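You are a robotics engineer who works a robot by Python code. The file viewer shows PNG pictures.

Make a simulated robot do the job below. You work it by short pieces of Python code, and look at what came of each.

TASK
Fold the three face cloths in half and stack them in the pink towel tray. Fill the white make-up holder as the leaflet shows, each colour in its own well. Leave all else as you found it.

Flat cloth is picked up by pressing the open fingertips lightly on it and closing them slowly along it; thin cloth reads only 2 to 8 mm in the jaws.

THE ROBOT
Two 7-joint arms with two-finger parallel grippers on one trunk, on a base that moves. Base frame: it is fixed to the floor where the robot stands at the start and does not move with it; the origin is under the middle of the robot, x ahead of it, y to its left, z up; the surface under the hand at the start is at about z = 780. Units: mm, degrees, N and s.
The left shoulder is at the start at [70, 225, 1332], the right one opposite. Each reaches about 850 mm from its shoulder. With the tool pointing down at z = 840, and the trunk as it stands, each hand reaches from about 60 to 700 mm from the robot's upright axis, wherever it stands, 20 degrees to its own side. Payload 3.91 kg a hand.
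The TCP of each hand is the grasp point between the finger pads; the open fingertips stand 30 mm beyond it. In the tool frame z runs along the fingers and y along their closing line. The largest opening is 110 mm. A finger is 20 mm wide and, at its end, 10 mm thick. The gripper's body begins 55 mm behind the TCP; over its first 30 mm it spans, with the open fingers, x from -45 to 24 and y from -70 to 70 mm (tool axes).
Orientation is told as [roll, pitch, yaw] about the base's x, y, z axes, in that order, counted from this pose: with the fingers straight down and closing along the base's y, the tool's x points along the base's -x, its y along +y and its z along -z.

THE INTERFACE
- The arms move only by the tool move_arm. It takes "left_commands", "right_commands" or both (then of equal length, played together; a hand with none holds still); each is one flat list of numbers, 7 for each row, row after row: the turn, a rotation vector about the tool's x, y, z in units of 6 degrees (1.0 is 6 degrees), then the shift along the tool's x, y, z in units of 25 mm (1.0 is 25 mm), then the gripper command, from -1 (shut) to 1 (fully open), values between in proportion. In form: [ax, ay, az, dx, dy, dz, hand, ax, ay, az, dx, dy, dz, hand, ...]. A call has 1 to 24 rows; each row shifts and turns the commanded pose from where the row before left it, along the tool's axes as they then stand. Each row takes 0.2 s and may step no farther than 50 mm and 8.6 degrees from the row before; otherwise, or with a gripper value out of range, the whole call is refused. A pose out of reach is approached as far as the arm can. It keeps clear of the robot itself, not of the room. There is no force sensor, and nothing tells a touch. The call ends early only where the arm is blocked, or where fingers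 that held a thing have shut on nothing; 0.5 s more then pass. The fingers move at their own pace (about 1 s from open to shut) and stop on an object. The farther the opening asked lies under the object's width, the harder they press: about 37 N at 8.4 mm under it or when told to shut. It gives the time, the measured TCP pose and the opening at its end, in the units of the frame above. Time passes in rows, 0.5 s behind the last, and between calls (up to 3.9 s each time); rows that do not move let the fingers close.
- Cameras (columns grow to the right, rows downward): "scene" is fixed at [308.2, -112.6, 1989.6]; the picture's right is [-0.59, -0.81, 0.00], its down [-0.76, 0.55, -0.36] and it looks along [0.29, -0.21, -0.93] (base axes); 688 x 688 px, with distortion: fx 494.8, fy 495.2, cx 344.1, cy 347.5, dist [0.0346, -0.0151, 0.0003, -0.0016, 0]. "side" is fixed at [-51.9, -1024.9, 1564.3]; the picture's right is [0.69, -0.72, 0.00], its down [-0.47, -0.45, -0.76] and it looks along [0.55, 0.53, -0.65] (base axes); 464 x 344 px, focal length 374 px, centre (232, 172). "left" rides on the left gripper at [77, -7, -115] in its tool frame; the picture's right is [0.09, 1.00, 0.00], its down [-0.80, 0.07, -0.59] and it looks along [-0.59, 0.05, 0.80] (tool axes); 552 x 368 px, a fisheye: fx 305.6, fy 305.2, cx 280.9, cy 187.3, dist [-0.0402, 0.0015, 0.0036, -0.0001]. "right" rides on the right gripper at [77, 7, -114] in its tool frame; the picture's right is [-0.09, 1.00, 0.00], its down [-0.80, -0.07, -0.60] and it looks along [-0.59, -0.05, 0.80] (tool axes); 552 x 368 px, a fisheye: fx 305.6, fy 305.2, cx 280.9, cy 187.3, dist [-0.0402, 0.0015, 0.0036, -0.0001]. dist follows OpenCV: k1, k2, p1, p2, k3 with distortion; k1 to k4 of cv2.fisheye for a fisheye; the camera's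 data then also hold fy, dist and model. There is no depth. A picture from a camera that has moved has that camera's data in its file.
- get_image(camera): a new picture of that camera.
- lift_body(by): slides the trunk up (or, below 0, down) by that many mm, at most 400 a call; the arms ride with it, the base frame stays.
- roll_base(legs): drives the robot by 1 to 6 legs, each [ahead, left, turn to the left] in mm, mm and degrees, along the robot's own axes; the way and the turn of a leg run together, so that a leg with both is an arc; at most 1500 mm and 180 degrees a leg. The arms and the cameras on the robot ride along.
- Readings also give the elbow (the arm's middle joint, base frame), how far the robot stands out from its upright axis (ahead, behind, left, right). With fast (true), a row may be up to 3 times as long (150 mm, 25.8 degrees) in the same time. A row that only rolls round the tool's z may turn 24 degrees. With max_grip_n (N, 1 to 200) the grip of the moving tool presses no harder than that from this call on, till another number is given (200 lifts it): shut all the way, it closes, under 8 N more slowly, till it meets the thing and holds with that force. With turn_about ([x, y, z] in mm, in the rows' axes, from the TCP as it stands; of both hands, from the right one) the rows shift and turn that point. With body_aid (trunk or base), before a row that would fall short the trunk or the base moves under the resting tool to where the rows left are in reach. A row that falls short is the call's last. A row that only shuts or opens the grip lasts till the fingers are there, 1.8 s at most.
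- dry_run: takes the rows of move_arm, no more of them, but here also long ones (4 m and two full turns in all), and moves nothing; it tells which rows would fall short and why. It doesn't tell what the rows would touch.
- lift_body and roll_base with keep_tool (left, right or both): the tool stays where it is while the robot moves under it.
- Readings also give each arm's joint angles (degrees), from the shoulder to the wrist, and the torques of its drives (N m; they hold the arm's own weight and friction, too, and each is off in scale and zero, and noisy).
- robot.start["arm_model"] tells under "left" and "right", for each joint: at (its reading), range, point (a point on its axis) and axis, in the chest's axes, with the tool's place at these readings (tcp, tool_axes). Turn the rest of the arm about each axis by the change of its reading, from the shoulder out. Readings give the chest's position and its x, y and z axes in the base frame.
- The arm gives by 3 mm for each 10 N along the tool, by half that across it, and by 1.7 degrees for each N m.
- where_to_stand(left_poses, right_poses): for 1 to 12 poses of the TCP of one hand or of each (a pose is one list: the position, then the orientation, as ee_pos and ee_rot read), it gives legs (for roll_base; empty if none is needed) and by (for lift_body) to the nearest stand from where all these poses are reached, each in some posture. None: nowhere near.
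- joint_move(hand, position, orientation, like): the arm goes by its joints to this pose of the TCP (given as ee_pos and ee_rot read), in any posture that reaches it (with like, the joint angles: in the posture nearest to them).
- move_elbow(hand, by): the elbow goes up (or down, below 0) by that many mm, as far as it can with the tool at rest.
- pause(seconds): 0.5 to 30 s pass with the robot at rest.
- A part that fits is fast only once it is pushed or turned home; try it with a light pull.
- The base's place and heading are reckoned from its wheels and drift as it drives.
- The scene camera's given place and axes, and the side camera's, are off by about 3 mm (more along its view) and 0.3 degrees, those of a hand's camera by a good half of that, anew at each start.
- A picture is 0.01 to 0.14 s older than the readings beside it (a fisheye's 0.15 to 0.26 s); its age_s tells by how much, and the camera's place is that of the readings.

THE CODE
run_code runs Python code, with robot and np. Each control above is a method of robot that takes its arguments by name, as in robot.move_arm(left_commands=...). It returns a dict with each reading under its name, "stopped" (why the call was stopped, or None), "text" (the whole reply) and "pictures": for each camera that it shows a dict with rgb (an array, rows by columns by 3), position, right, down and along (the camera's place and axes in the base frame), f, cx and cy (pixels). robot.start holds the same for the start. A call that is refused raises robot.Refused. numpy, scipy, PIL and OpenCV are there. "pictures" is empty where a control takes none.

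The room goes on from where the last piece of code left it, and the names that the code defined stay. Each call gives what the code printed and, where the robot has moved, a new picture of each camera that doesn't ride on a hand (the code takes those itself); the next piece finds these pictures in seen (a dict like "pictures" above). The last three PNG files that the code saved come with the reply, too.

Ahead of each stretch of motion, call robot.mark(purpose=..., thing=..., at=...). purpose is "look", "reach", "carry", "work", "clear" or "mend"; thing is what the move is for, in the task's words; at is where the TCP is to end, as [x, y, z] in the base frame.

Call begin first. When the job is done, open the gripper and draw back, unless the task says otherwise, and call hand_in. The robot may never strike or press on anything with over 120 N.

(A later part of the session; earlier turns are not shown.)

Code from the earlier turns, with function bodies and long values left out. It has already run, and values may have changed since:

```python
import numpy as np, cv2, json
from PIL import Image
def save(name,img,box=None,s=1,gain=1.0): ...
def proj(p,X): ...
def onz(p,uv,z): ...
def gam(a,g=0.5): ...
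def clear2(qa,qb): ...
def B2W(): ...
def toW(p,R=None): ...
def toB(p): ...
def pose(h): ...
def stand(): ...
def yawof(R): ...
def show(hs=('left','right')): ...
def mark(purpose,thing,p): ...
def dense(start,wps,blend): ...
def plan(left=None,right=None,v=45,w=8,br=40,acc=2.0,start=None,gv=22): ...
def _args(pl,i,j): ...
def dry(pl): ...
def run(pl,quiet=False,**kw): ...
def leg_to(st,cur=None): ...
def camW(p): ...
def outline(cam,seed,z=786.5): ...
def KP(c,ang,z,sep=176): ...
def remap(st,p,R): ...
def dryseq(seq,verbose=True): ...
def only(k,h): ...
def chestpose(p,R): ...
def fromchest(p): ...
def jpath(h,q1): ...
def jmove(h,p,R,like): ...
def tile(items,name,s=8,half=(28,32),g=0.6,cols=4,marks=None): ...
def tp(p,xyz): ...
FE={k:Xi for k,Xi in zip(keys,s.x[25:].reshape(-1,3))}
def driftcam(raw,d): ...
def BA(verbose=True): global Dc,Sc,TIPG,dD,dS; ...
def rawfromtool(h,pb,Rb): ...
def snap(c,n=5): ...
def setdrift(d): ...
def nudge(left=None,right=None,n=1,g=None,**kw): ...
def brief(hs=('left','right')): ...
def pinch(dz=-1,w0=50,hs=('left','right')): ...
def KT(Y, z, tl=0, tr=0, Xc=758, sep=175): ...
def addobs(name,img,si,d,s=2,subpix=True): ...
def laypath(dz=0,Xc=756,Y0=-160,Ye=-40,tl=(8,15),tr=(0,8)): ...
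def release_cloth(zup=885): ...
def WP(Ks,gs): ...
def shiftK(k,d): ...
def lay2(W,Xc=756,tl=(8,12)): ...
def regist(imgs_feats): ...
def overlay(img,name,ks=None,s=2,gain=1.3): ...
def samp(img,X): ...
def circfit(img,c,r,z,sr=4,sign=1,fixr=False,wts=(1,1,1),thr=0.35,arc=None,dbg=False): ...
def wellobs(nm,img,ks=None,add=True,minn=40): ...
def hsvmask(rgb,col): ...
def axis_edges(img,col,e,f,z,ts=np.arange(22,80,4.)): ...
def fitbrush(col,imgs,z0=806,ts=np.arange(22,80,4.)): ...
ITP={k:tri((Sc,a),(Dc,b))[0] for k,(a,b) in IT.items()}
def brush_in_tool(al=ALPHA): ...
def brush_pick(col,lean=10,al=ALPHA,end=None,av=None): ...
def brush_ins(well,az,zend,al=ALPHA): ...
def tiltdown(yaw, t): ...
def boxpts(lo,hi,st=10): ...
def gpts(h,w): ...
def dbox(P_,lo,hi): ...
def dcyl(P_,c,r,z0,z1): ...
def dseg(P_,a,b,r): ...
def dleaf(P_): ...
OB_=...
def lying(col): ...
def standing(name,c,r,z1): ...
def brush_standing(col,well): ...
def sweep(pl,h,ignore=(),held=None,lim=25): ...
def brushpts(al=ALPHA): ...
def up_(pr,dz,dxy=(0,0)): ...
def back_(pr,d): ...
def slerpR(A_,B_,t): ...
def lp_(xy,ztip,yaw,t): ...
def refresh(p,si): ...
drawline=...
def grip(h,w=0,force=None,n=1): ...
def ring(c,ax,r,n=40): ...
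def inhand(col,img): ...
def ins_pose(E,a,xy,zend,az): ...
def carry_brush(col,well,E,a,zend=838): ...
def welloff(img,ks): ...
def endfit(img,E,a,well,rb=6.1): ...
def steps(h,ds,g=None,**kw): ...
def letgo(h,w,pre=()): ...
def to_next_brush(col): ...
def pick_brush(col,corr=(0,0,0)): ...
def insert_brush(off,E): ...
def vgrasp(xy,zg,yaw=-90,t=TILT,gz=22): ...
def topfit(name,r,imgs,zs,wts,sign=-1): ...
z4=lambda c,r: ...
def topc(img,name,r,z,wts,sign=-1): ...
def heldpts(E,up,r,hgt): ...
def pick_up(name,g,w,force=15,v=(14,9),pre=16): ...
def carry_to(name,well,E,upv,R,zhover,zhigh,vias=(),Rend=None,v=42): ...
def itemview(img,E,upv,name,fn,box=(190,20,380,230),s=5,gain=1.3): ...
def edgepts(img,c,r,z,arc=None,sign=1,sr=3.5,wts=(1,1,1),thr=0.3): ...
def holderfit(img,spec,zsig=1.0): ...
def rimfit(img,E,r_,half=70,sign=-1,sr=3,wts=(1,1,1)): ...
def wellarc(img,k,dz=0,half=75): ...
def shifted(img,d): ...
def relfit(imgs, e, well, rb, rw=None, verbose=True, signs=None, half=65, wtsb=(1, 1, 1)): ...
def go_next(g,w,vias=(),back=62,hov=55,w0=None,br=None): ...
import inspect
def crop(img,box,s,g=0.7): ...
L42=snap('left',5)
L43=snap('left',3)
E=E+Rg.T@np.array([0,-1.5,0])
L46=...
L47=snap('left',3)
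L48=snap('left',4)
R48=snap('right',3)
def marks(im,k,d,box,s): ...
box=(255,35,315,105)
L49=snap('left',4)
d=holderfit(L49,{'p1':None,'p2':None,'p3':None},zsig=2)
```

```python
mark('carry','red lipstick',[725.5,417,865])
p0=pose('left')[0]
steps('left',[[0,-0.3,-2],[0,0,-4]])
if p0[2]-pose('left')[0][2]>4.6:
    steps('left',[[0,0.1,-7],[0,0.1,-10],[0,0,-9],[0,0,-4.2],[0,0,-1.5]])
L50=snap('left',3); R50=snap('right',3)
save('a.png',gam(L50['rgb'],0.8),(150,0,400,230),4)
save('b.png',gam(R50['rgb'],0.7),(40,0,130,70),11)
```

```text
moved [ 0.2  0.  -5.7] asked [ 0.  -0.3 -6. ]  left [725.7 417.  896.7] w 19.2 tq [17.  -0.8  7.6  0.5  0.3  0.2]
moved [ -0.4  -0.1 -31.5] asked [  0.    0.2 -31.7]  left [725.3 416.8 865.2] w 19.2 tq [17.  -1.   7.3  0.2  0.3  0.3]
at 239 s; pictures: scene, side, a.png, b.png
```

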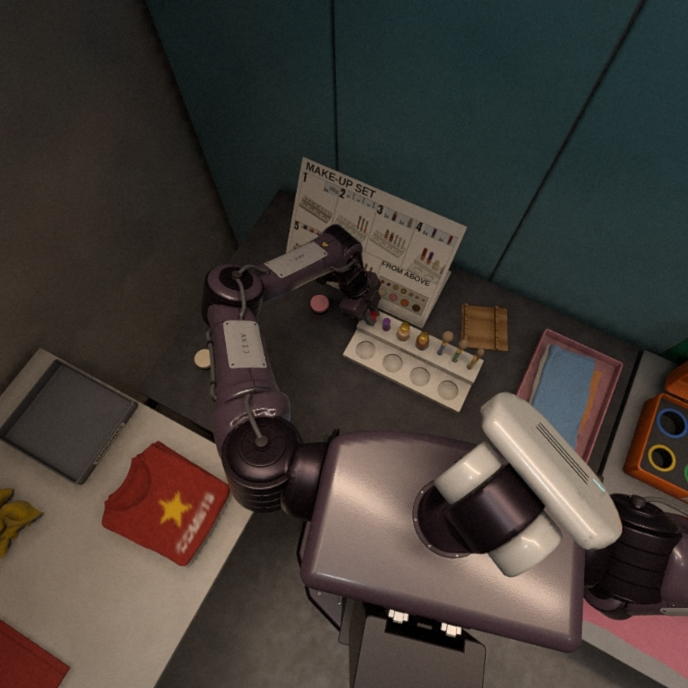

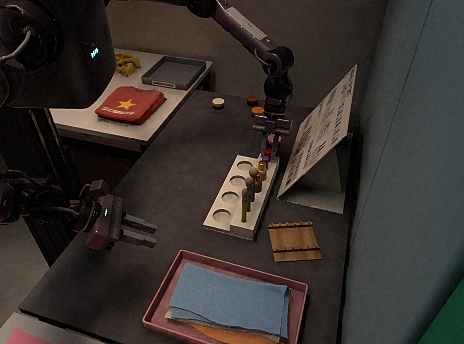

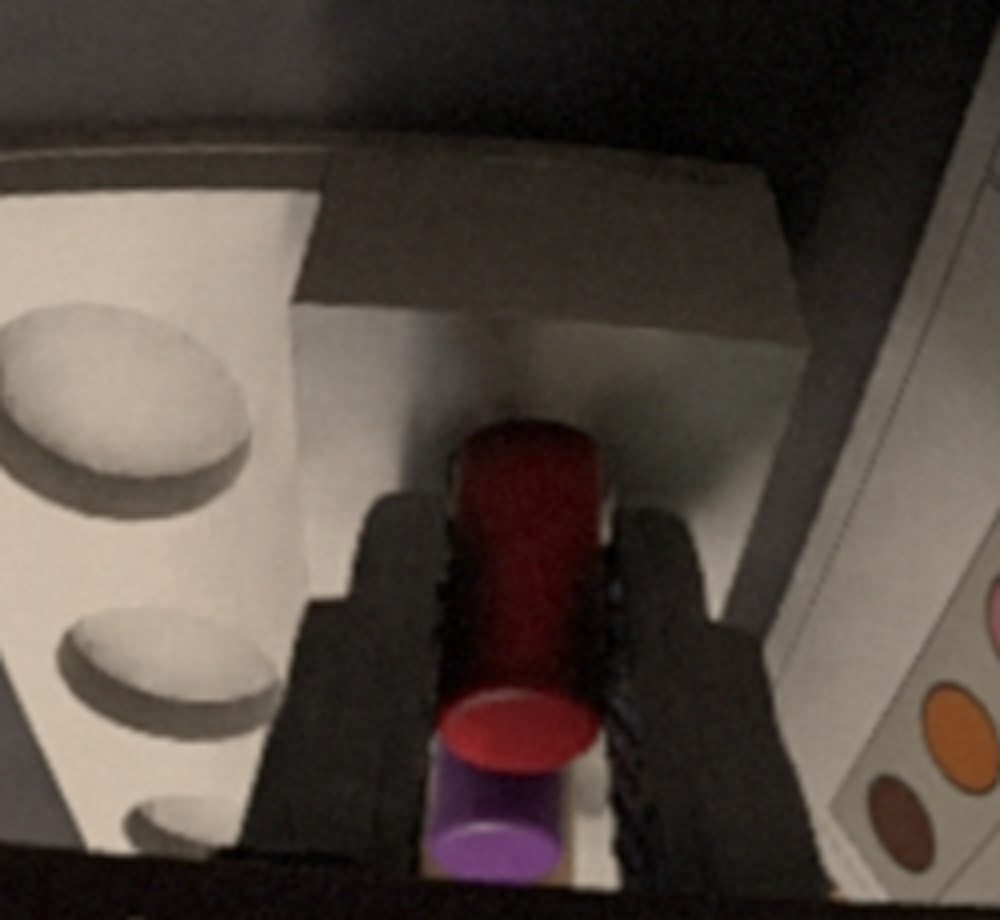

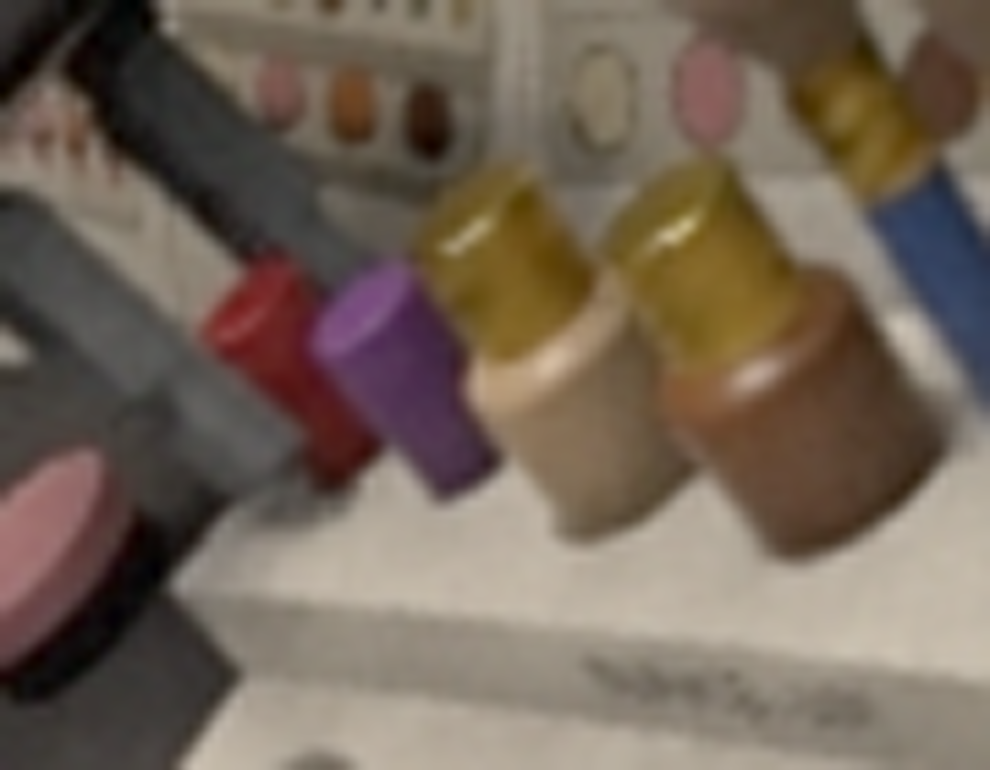

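```python
standing('redin',FE['h1'],10,862.5)
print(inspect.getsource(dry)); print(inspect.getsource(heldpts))
for yaw in (-15,0):
    g=lp_(ITP['brownpot'],795,yaw,8)
    c0=pose('left')
    wp=[(*back_(c0,50),36),(np.array([640,620,930.]),slerpR(c0[1],g[1],.55),64),(*back_(g,75),64),(*back_(g,45),64),(*g,64)]
    pl=plan(left=wp,v=[24,44,44,22,14],br=[22,70,25,0]); r=dry(pl); b=sweep(pl,'left',lim=20)
    for k in ('p4','p3','p2','p1'):
        f=lp_(FE[k],802.5,yaw,8)
        pl=plan(left=[(*up_(f,60),62),(*f,62)],start={'left':(*up_(f,61),62)}); pl['left']['start']=up_(f,61); print(yaw,k,end=' '); sweep(pl,'left',lim=25)
```

```text
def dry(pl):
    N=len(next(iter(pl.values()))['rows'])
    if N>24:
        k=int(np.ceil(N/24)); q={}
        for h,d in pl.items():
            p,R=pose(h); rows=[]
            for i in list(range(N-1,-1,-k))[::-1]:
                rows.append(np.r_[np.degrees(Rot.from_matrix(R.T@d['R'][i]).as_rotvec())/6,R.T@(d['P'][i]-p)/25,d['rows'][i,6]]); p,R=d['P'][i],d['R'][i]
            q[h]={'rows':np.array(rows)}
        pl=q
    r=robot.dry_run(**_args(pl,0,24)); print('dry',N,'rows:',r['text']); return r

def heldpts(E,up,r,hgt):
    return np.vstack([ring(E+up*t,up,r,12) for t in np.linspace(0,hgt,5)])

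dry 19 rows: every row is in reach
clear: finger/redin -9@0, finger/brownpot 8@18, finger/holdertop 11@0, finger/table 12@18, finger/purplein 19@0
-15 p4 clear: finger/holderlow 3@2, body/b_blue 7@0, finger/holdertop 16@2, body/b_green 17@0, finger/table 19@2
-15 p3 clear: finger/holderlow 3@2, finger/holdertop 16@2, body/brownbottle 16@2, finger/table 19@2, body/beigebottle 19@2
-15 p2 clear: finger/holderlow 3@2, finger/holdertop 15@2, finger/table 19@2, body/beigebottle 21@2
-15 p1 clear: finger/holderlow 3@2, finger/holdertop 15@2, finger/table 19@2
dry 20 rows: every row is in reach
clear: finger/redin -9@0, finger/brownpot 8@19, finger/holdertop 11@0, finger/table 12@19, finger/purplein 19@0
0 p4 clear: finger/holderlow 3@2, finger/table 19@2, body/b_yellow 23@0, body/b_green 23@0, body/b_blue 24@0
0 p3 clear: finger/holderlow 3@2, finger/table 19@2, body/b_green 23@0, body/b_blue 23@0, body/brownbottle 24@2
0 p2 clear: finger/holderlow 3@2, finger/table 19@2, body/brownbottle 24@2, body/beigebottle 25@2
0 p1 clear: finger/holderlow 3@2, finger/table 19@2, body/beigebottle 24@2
at 239 s; pictures: scene, side
```

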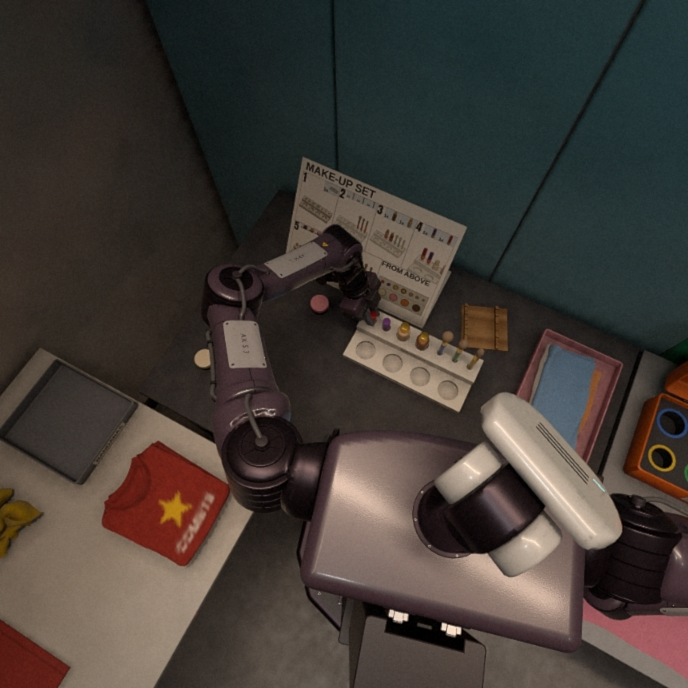

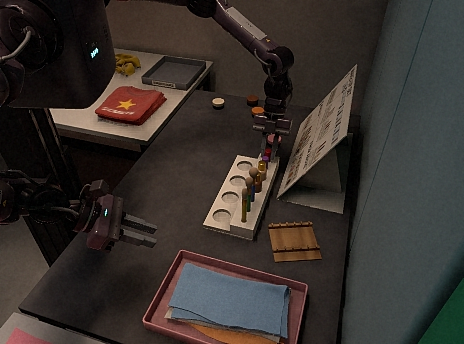

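```python
S_=snap('scene',2)
for uv in [(280,192),(200,305),(150,378)]: print(uv,onz(S_,np.array(uv,float),780).round(0))
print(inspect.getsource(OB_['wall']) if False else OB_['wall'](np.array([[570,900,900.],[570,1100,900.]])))
```

```text
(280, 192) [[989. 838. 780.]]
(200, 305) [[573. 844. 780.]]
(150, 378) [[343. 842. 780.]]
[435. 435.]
at 239 s; pictures: none, as the robot has not moved
```

```python
ys=[]
for uv in [(148,2),(200,140),(237,245)]:
    a=onz(S_,np.array(uv,float),780)[0]-S_['position']; q=S_['position']+a*(1005-S_['position'][0])/a[0]; print(q.round(0)); ys.append(q[1])
assert min(ys)>1000
mark('clear','red lipstick',pose('left')[0]+[0,19,46])
letgo('left',36)
gq=lp_(ITP['brownpot'],795,0,8); c0=pose('left')
wp=[(*back_(c0,52),36),(np.array([640,620,925.]),slerpR(c0[1],gq[1],.55),64),(*back_(gq,68),64),(*back_(gq,34),64)]
pl=plan(left=wp,v=[24,44,44,20],br=[22,70,25]); r=dry(pl); b=sweep(pl,'left',lim=20)
if 'every row' in r['text'] and all(v[0]>4 for v in b.values()):
    mark('reach','brown pot',gq[0]); run(pl)
    L51=snap('left',5); R51=snap('right',3)
    drawline(L51,np.vstack([ring(ITP['brownpot'],[0,0,1],24),ring(np.r_[ITP['brownpot'][:2],780],[0,0,1],23)]),'a.png',5,(180,20,390,230),gain=2)
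    save('b.png',gam(R51['rgb'],0.7),(20,0,220,140),5)
```

```text
[1005. 1108. 1233.]
[1005. 1108.  836.]
[1005. 1121.  271.]
left [725.2 416.9 864.4] w 36.3 tq [17.4 -0.4  7.2  0.5  0.2  0.3]
dry 18 rows: every row is in reach
clear: finger/redin 7@0, finger/holdertop 10@0
rows 18 err {'left': array([-0.1, -0.4, -1.2])}
left [561.8 803.4 857.2] yaw -0.1 z-axis [ 0.139 -0.005 -0.99 ] w 64.2 q [64, 63, -97, 51, -51, 13, 67] tq [11.94, 5.43, 5.83, -1.34, 0.16, 0.0, 0.13] elb [ 327.  647. 1264.]
t 243.8 stand [ 251.1  129.1   14.9 1334.1] stopped None
at 244 s; pictures: scene, side, a.png, b.png
```

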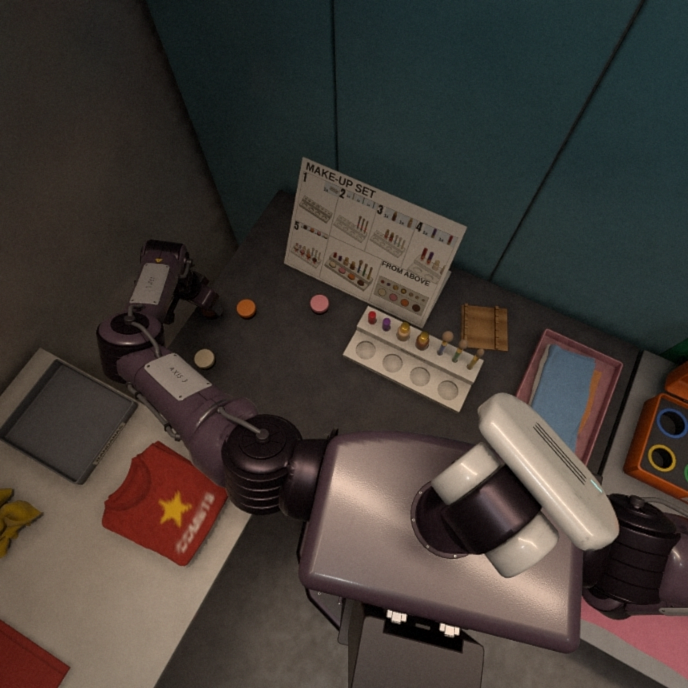

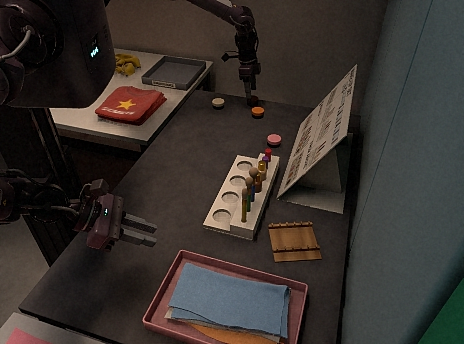

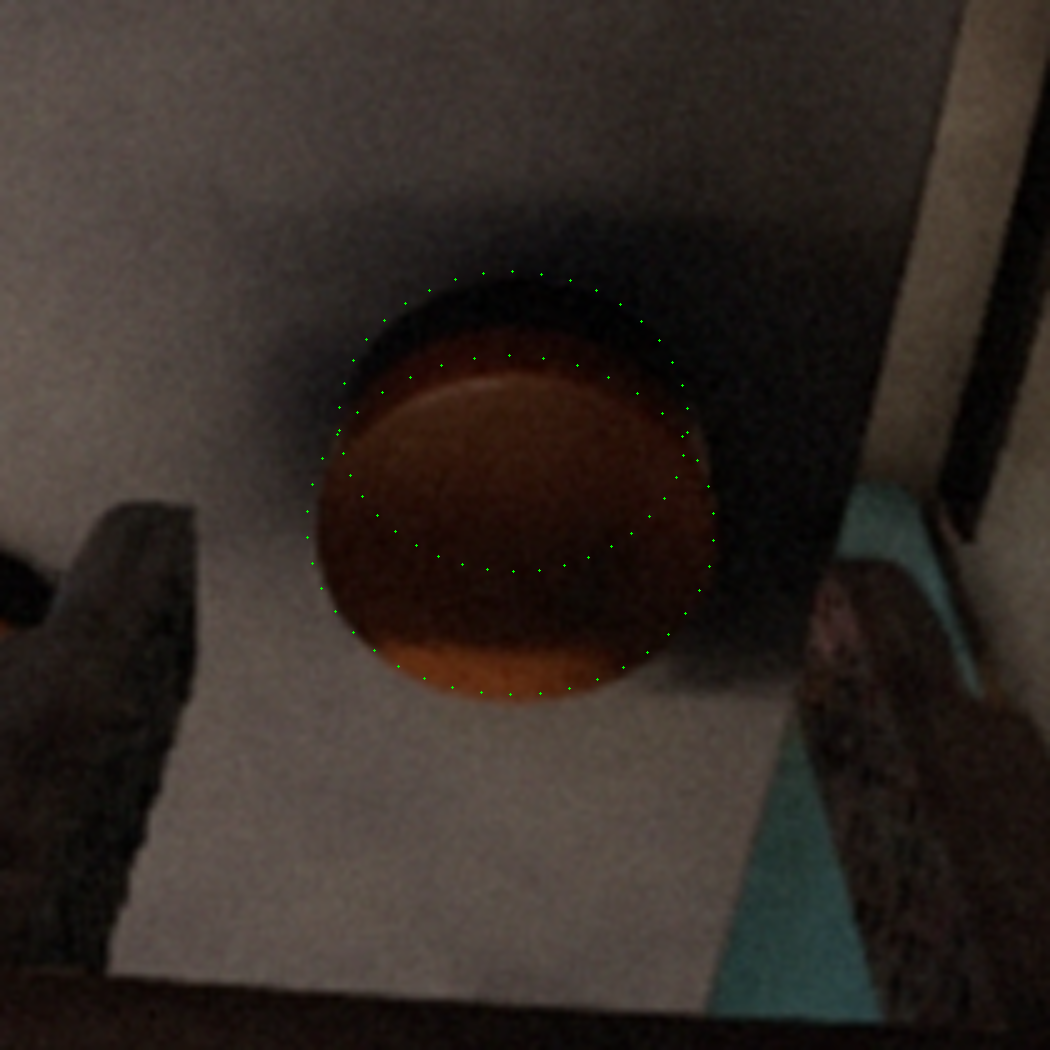

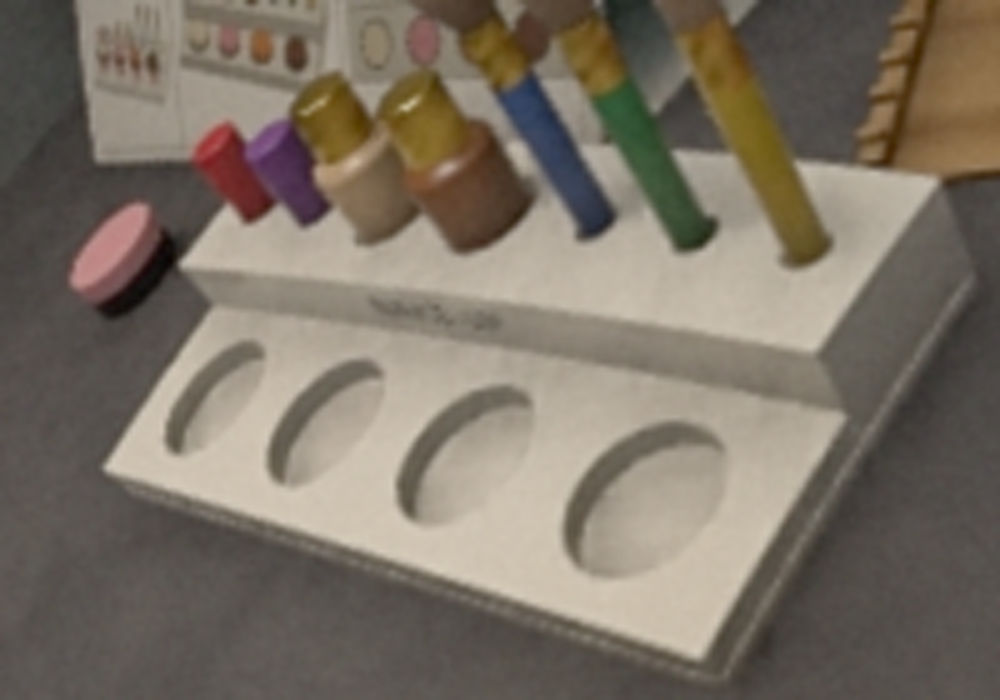

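```python
f=circfit(L51,ITP['brownpot'][:2]+[1,.5],23.8,806.3,sr=3,sign=-1,wts=(1,0,-1),thr=0.2,arc=(-100,100)); print(f)
ITP['brownpot']=np.array([572.1,804.3,806.3])
gq=lp_(ITP['brownpot'],795,0,8)
E,U,Rg=pick_up('brownpot',gq,64,force=15,pre=14)
L52=snap('left',5)
itemview(L52,E,U,'brownpot','a.png',box=(180,20,390,230),gain=2.5)
pl,r,b,fin=carry_to('brownpot','p4',E,U,Rg,802,835,vias=[(585,500,850),(615,230,840)])
print(fin[0])
```

```text
(array([572.34172697, 804.7866901 ]), np.float64(23.626041931483474), 49)
clear: finger/brownpot 8@2, finger/table 12@4
left [568.  804.1 825.5] w 46.8 tq [11.7  4.8  4.9 -2.1  0.2  0. ]
E [ 2.5  0.2 45.6]
dry 22 rows: every row is in reach
clear: held/table 1@0, held/holderlow 3@21, held/holdertop 14@19, finger/table 16@0, finger/holderlow 18@21
[650.64568794 162.62620957 847.5       ]
at 246 s; pictures: scene, side, a.png
```

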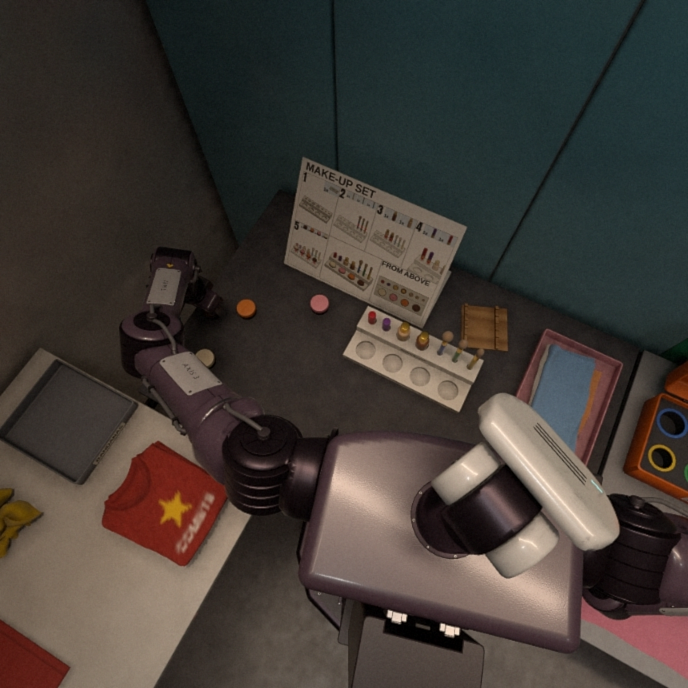

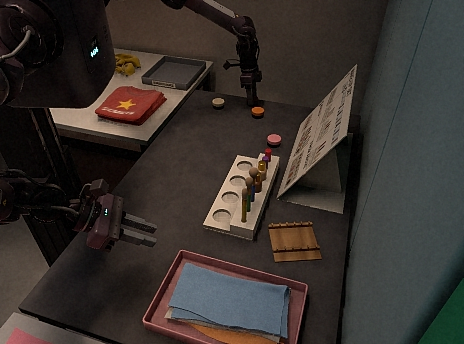

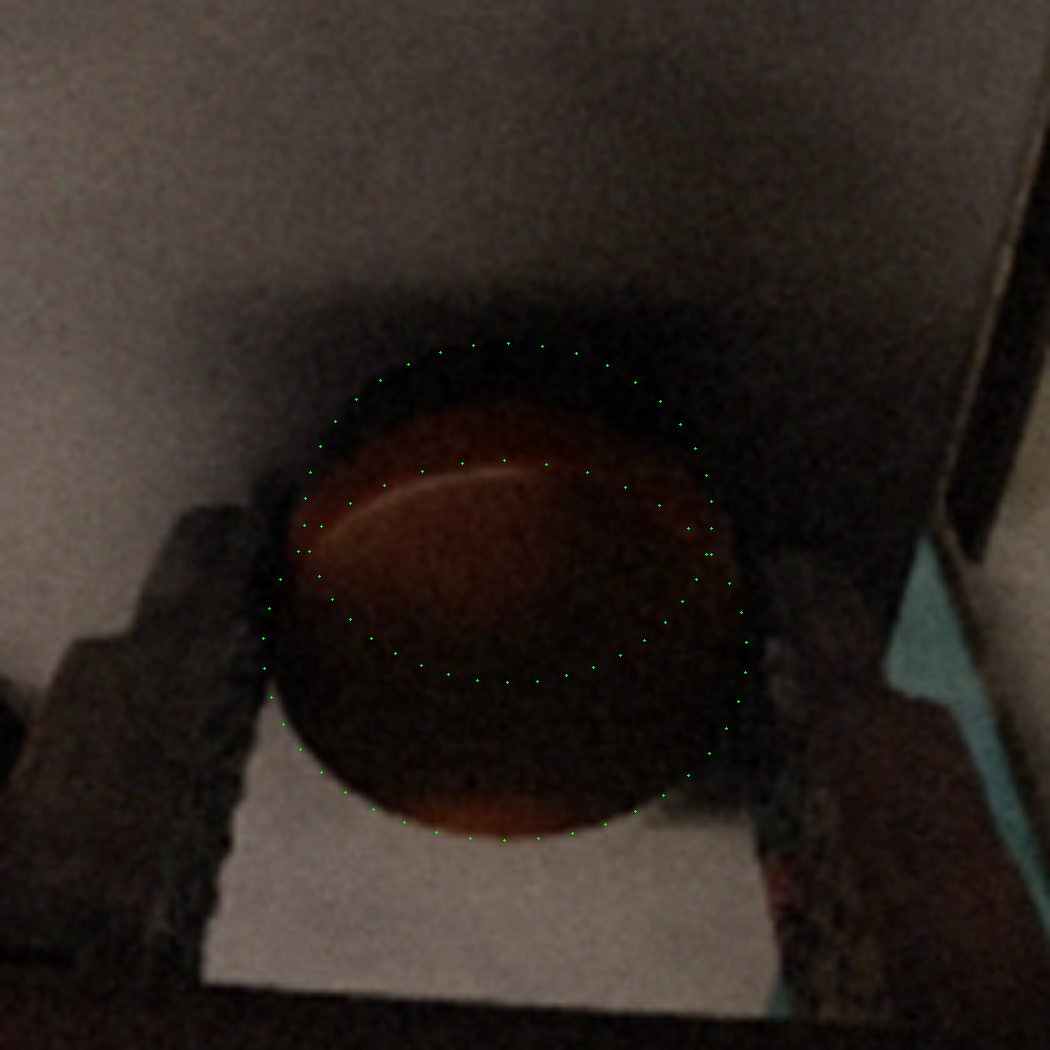

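```python
mark('carry','brown pot',fin[0]-[0,0,14.5]); run(pl); del OB_['brownpot']
L53=snap('left',5); R53=snap('right',5)
itemview(L53,E,U,'brownpot','a.png',box=(200,60,370,210),s=6,gain=1.5)
save('b.png',gam(R53['rgb'],0.7),(100,50,200,140),10)
d=holderfit(L53,{'p3':None,'p2':None},zsig=2); print('true tcp',(pose('left')[0]-d).round(1))
wa=wellarc(L53,'p4')
for rr in (22.5,23.4): rf=rimfit(L53,E,rr,sr=2.5,sign=1); print(rr,(wa-rf).round(2))
```

```text
rows 22 err {'left': array([ 0.4, -0.5, -1.8])}
left [651.1 162.1 845.7] yaw 0.3 z-axis [ 0.139  0.001 -0.99 ] w 46.5 q [60, 4, -97, 78, -69, -34, 144] tq [13.2, -4.86, 7.63, 4.05, 0.2, -0.08, 0.08] elb [ 513.  428. 1179.]
t 251.8 stand [ 251.1  129.1   14.9 1333. ] stopped None
holder shift [-0.68  2.    0.56] {'p3': (53, 53), 'p2': (53, 51)}
true tcp [651.7 160.1 845.1]
well p4 [654.79 162.64 798.54] seen (array([654.1242637, 164.8197888]), 24.95, 47)
model bottom [654.96 162.1  800.18] seen (array([650.92767062, 163.80374994]), 22.5, 38)
22.5 [ 3.2   1.02 -1.64]
model bottom [654.96 162.1  800.18] seen (array([651.73258917, 164.80191693]), 23.4, 46)
23.4 [ 2.39  0.02 -1.64]
at 252 s; pictures: scene, side, a.png, b.png
```

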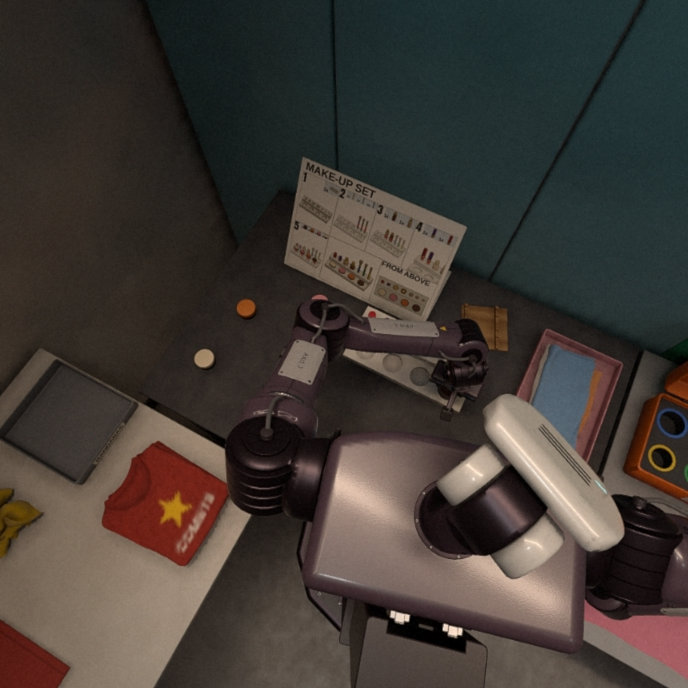

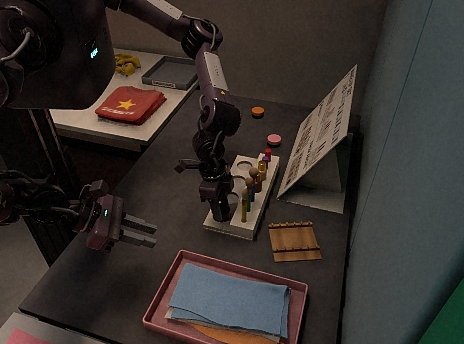

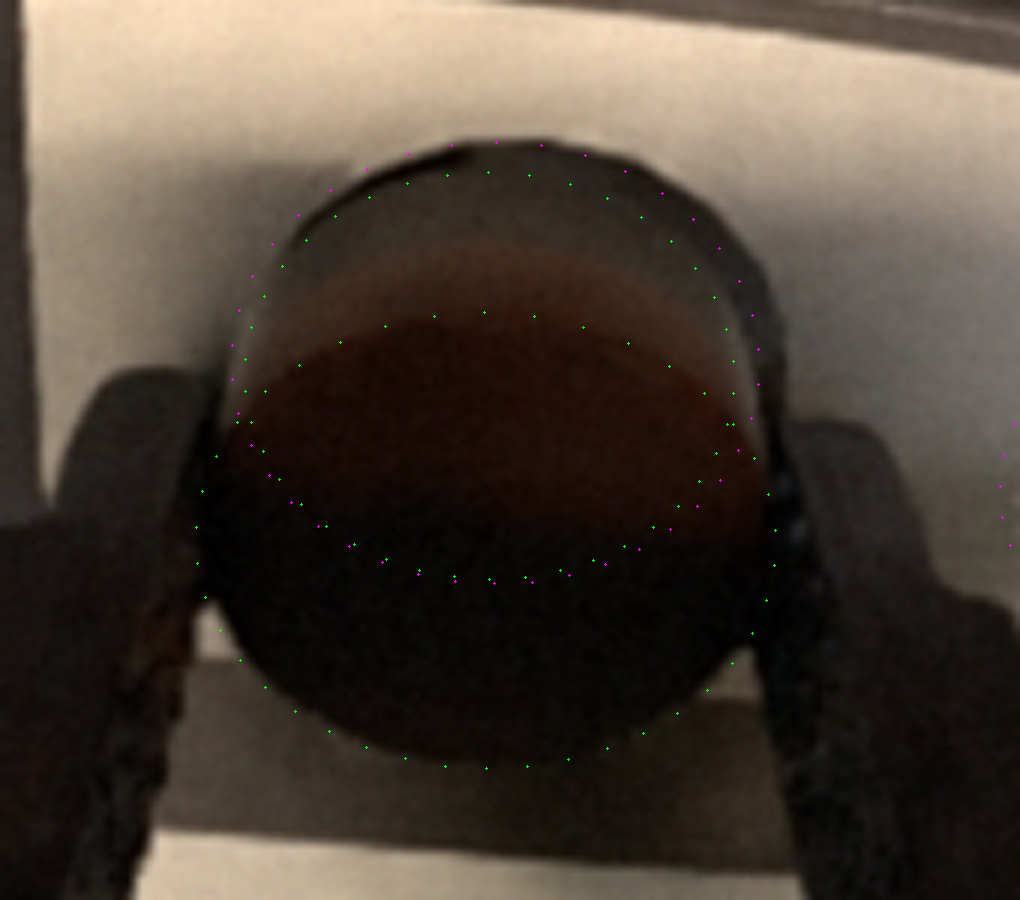

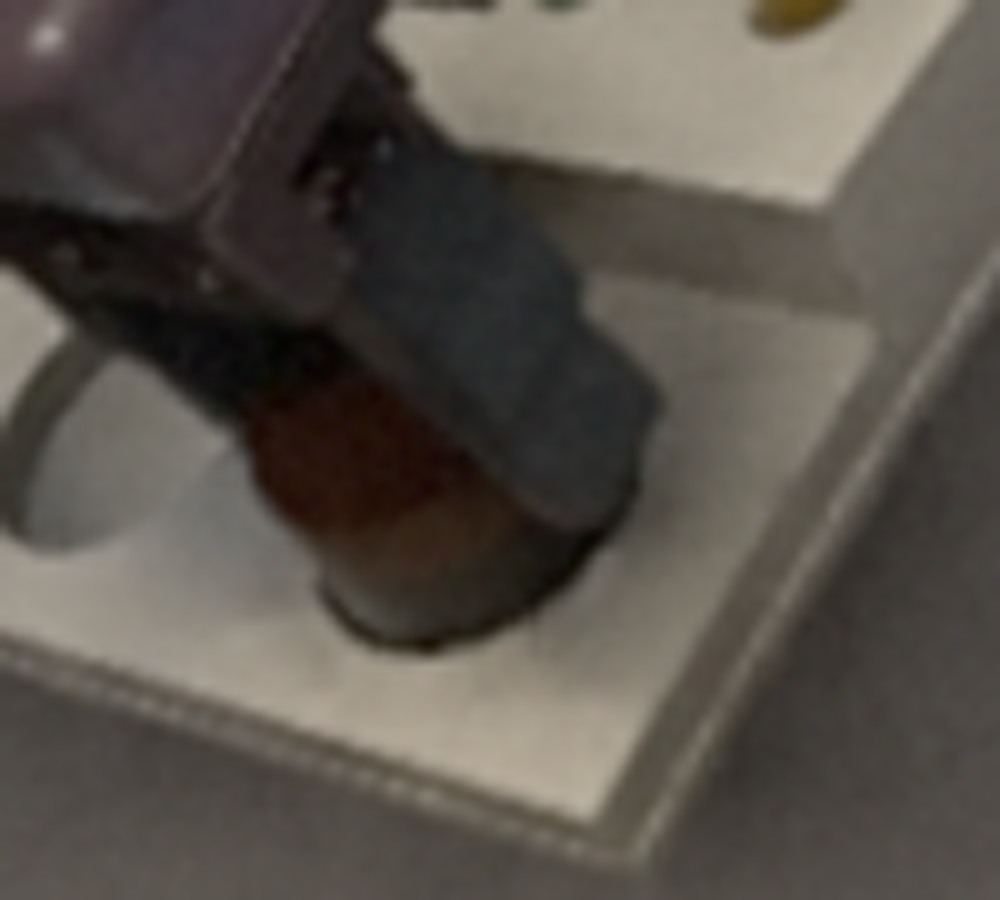

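```python
save('a.png',gam(L53['rgb'],0.55),(228,74,340,144),10)
p,R=L53['tool']; e=p+R@E
box=(228,74,340,144); s=10; a=crop(L53,box,s,0.55)
for P_,col in ((ring(e,R@U,23.4,90),(0,255,0)),(ring(FE['p4']+d,[0,0,1],25.2,90),(255,0,255))):
    for u,v in proj(L53,P_): cv2.circle(a,(int((u-box[0]+.5)*s),int((v-box[1]+.5)*s)),1,col,-1)
Image.fromarray(a).save('b.png')
```

```text
at 252 s; pictures: a.png, b.png
```

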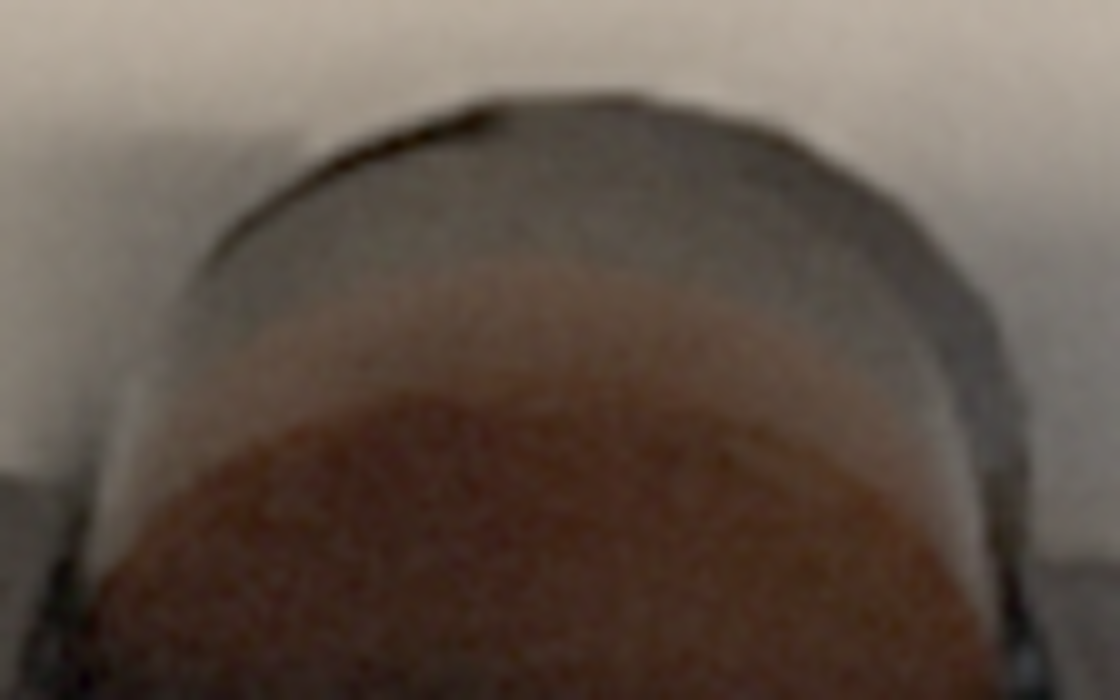

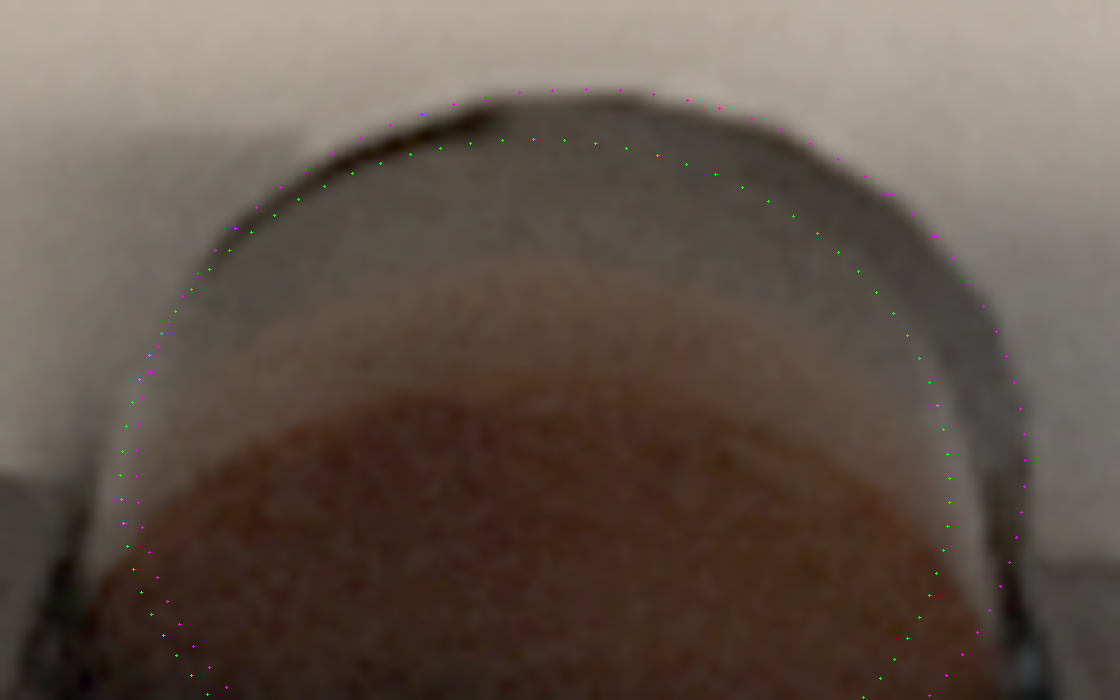

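```python
p0=pose('left')[0]
steps('left',[[-0.5,2.3,0],[0,0,-2],[0,0,-4]])
L54=snap('left',3)
d=holderfit(L54,{'p3':None,'p2':None},zsig=2); print('true tcp',(pose('left')[0]-d).round(1))
save('a.png',gam(L54['rgb'],0.55),(228,74,340,144),10)
```

```text
moved [-0.7  2.4 -6.7] asked [-0.5  2.3 -6. ]  left [650.3 164.4 839. ] w 46.5 tq [13.6 -5.4  7.6  3.5  0.2 -0. ]
holder shift [-0.54  0.7  -1.96] {'p3': (57, 56), 'p2': (59, 58)}
true tcp [650.9 163.7 841. ]
at 253 s; pictures: scene, side, a.png
```

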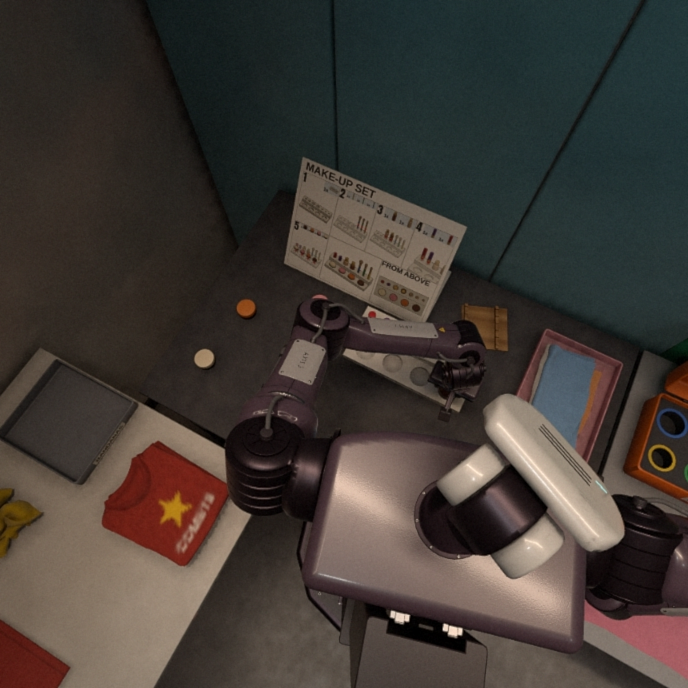

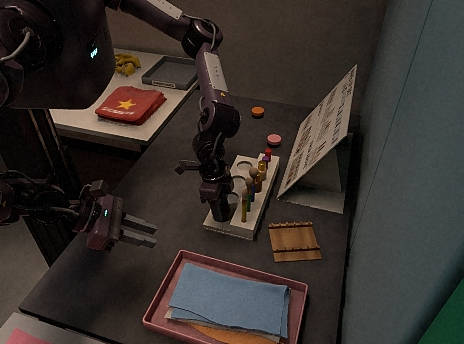

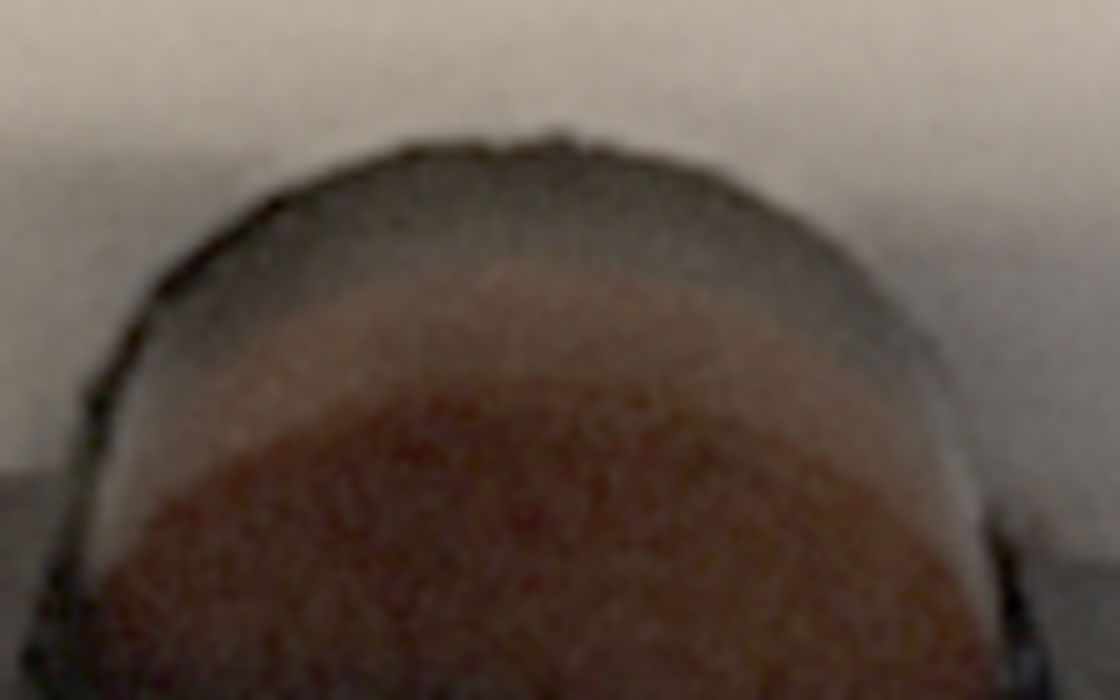

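```python
steps('left',[[0,-0.6,-4.5],[0,0,-2.3]])
mark('clear','brown pot',pose('left')[0]+[-6,0,40])
letgo('left',62)
standing('brownin',FE['p4'],24,814)
def to_pot(name,vias,thing):
    g=lp_(ITP[name],795,0,8); c0=pose('left')
    wp=[(*back_(c0,48),62)]+[(np.array(q,float),g[1],62) for q in vias]+[(*back_(g,62),62),(*back_(g,32),62)]
    pl=plan(left=wp,v=[22]+[44]*(len(vias)+1)+[20],br=[22]+[70]*len(vias)+[24]); r=dry(pl); b=sweep(pl,'left',lim=20)
    assert 'every row' in r['text'] and all(v[0]>4 or (k[1]=='holderlow' and v[1]==0) for k,v in b.items())
    mark('reach',thing,g[0]); run(pl)
    im=snap('left',5)
    drawline(im,np.vstack([ring(ITP[name],[0,0,1],23.6),ring(np.r_[ITP[name][:2],780],[0,0,1],23.5)]),'a.png',5,(180,20,390,230),gain=2)
    return im
L55=to_pot('orangepot',[(610,420,895)],'orange pot')
R55=snap('right',3); save('b.png',gam(R55['rgb'],0.7),(20,0,220,140),5)
print(circfit(L55,ITP['orangepot'][:2],23.6,806.3,sr=4,sign=-1,wts=(1,0,-1),thr=0.2,arc=(-100,100)))
```

```text
moved [ 0.1  0.  -5.6] asked [ 0.  -0.6 -6.8]  left [650.4 164.5 833.4] w 46.5 tq [11.8 -5.2  6.6  3.5  0.4  0.1]
left [650.  164.1 832.5] w 61.5 tq [13.5 -5.3  7.3  3.7  0.1 -0.1]
dry 18 rows: every row is in reach
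clear: finger/brownin 6@0, finger/holderlow 6@0
rows 18 err {'left': array([1.4, 0.9, 0.9])}
left [608.2 722.9 857.3] yaw -0.2 z-axis [ 0.137 -0.002 -0.991] w 61.5 q [65, 62, -96, 65, -52, 3, 78] tq [12.95, 3.85, 7.05, -0.1, 0.26, -0.02, 0.11] elb [ 334.  646. 1265.]
t 258.6 stand [ 251.1  129.1   14.9 1332.4] stopped None
(array([615.30594769, 722.78598954]), np.float64(23.6743197351824), 57)
at 259 s; pictures: scene, side, a.png, b.png
```

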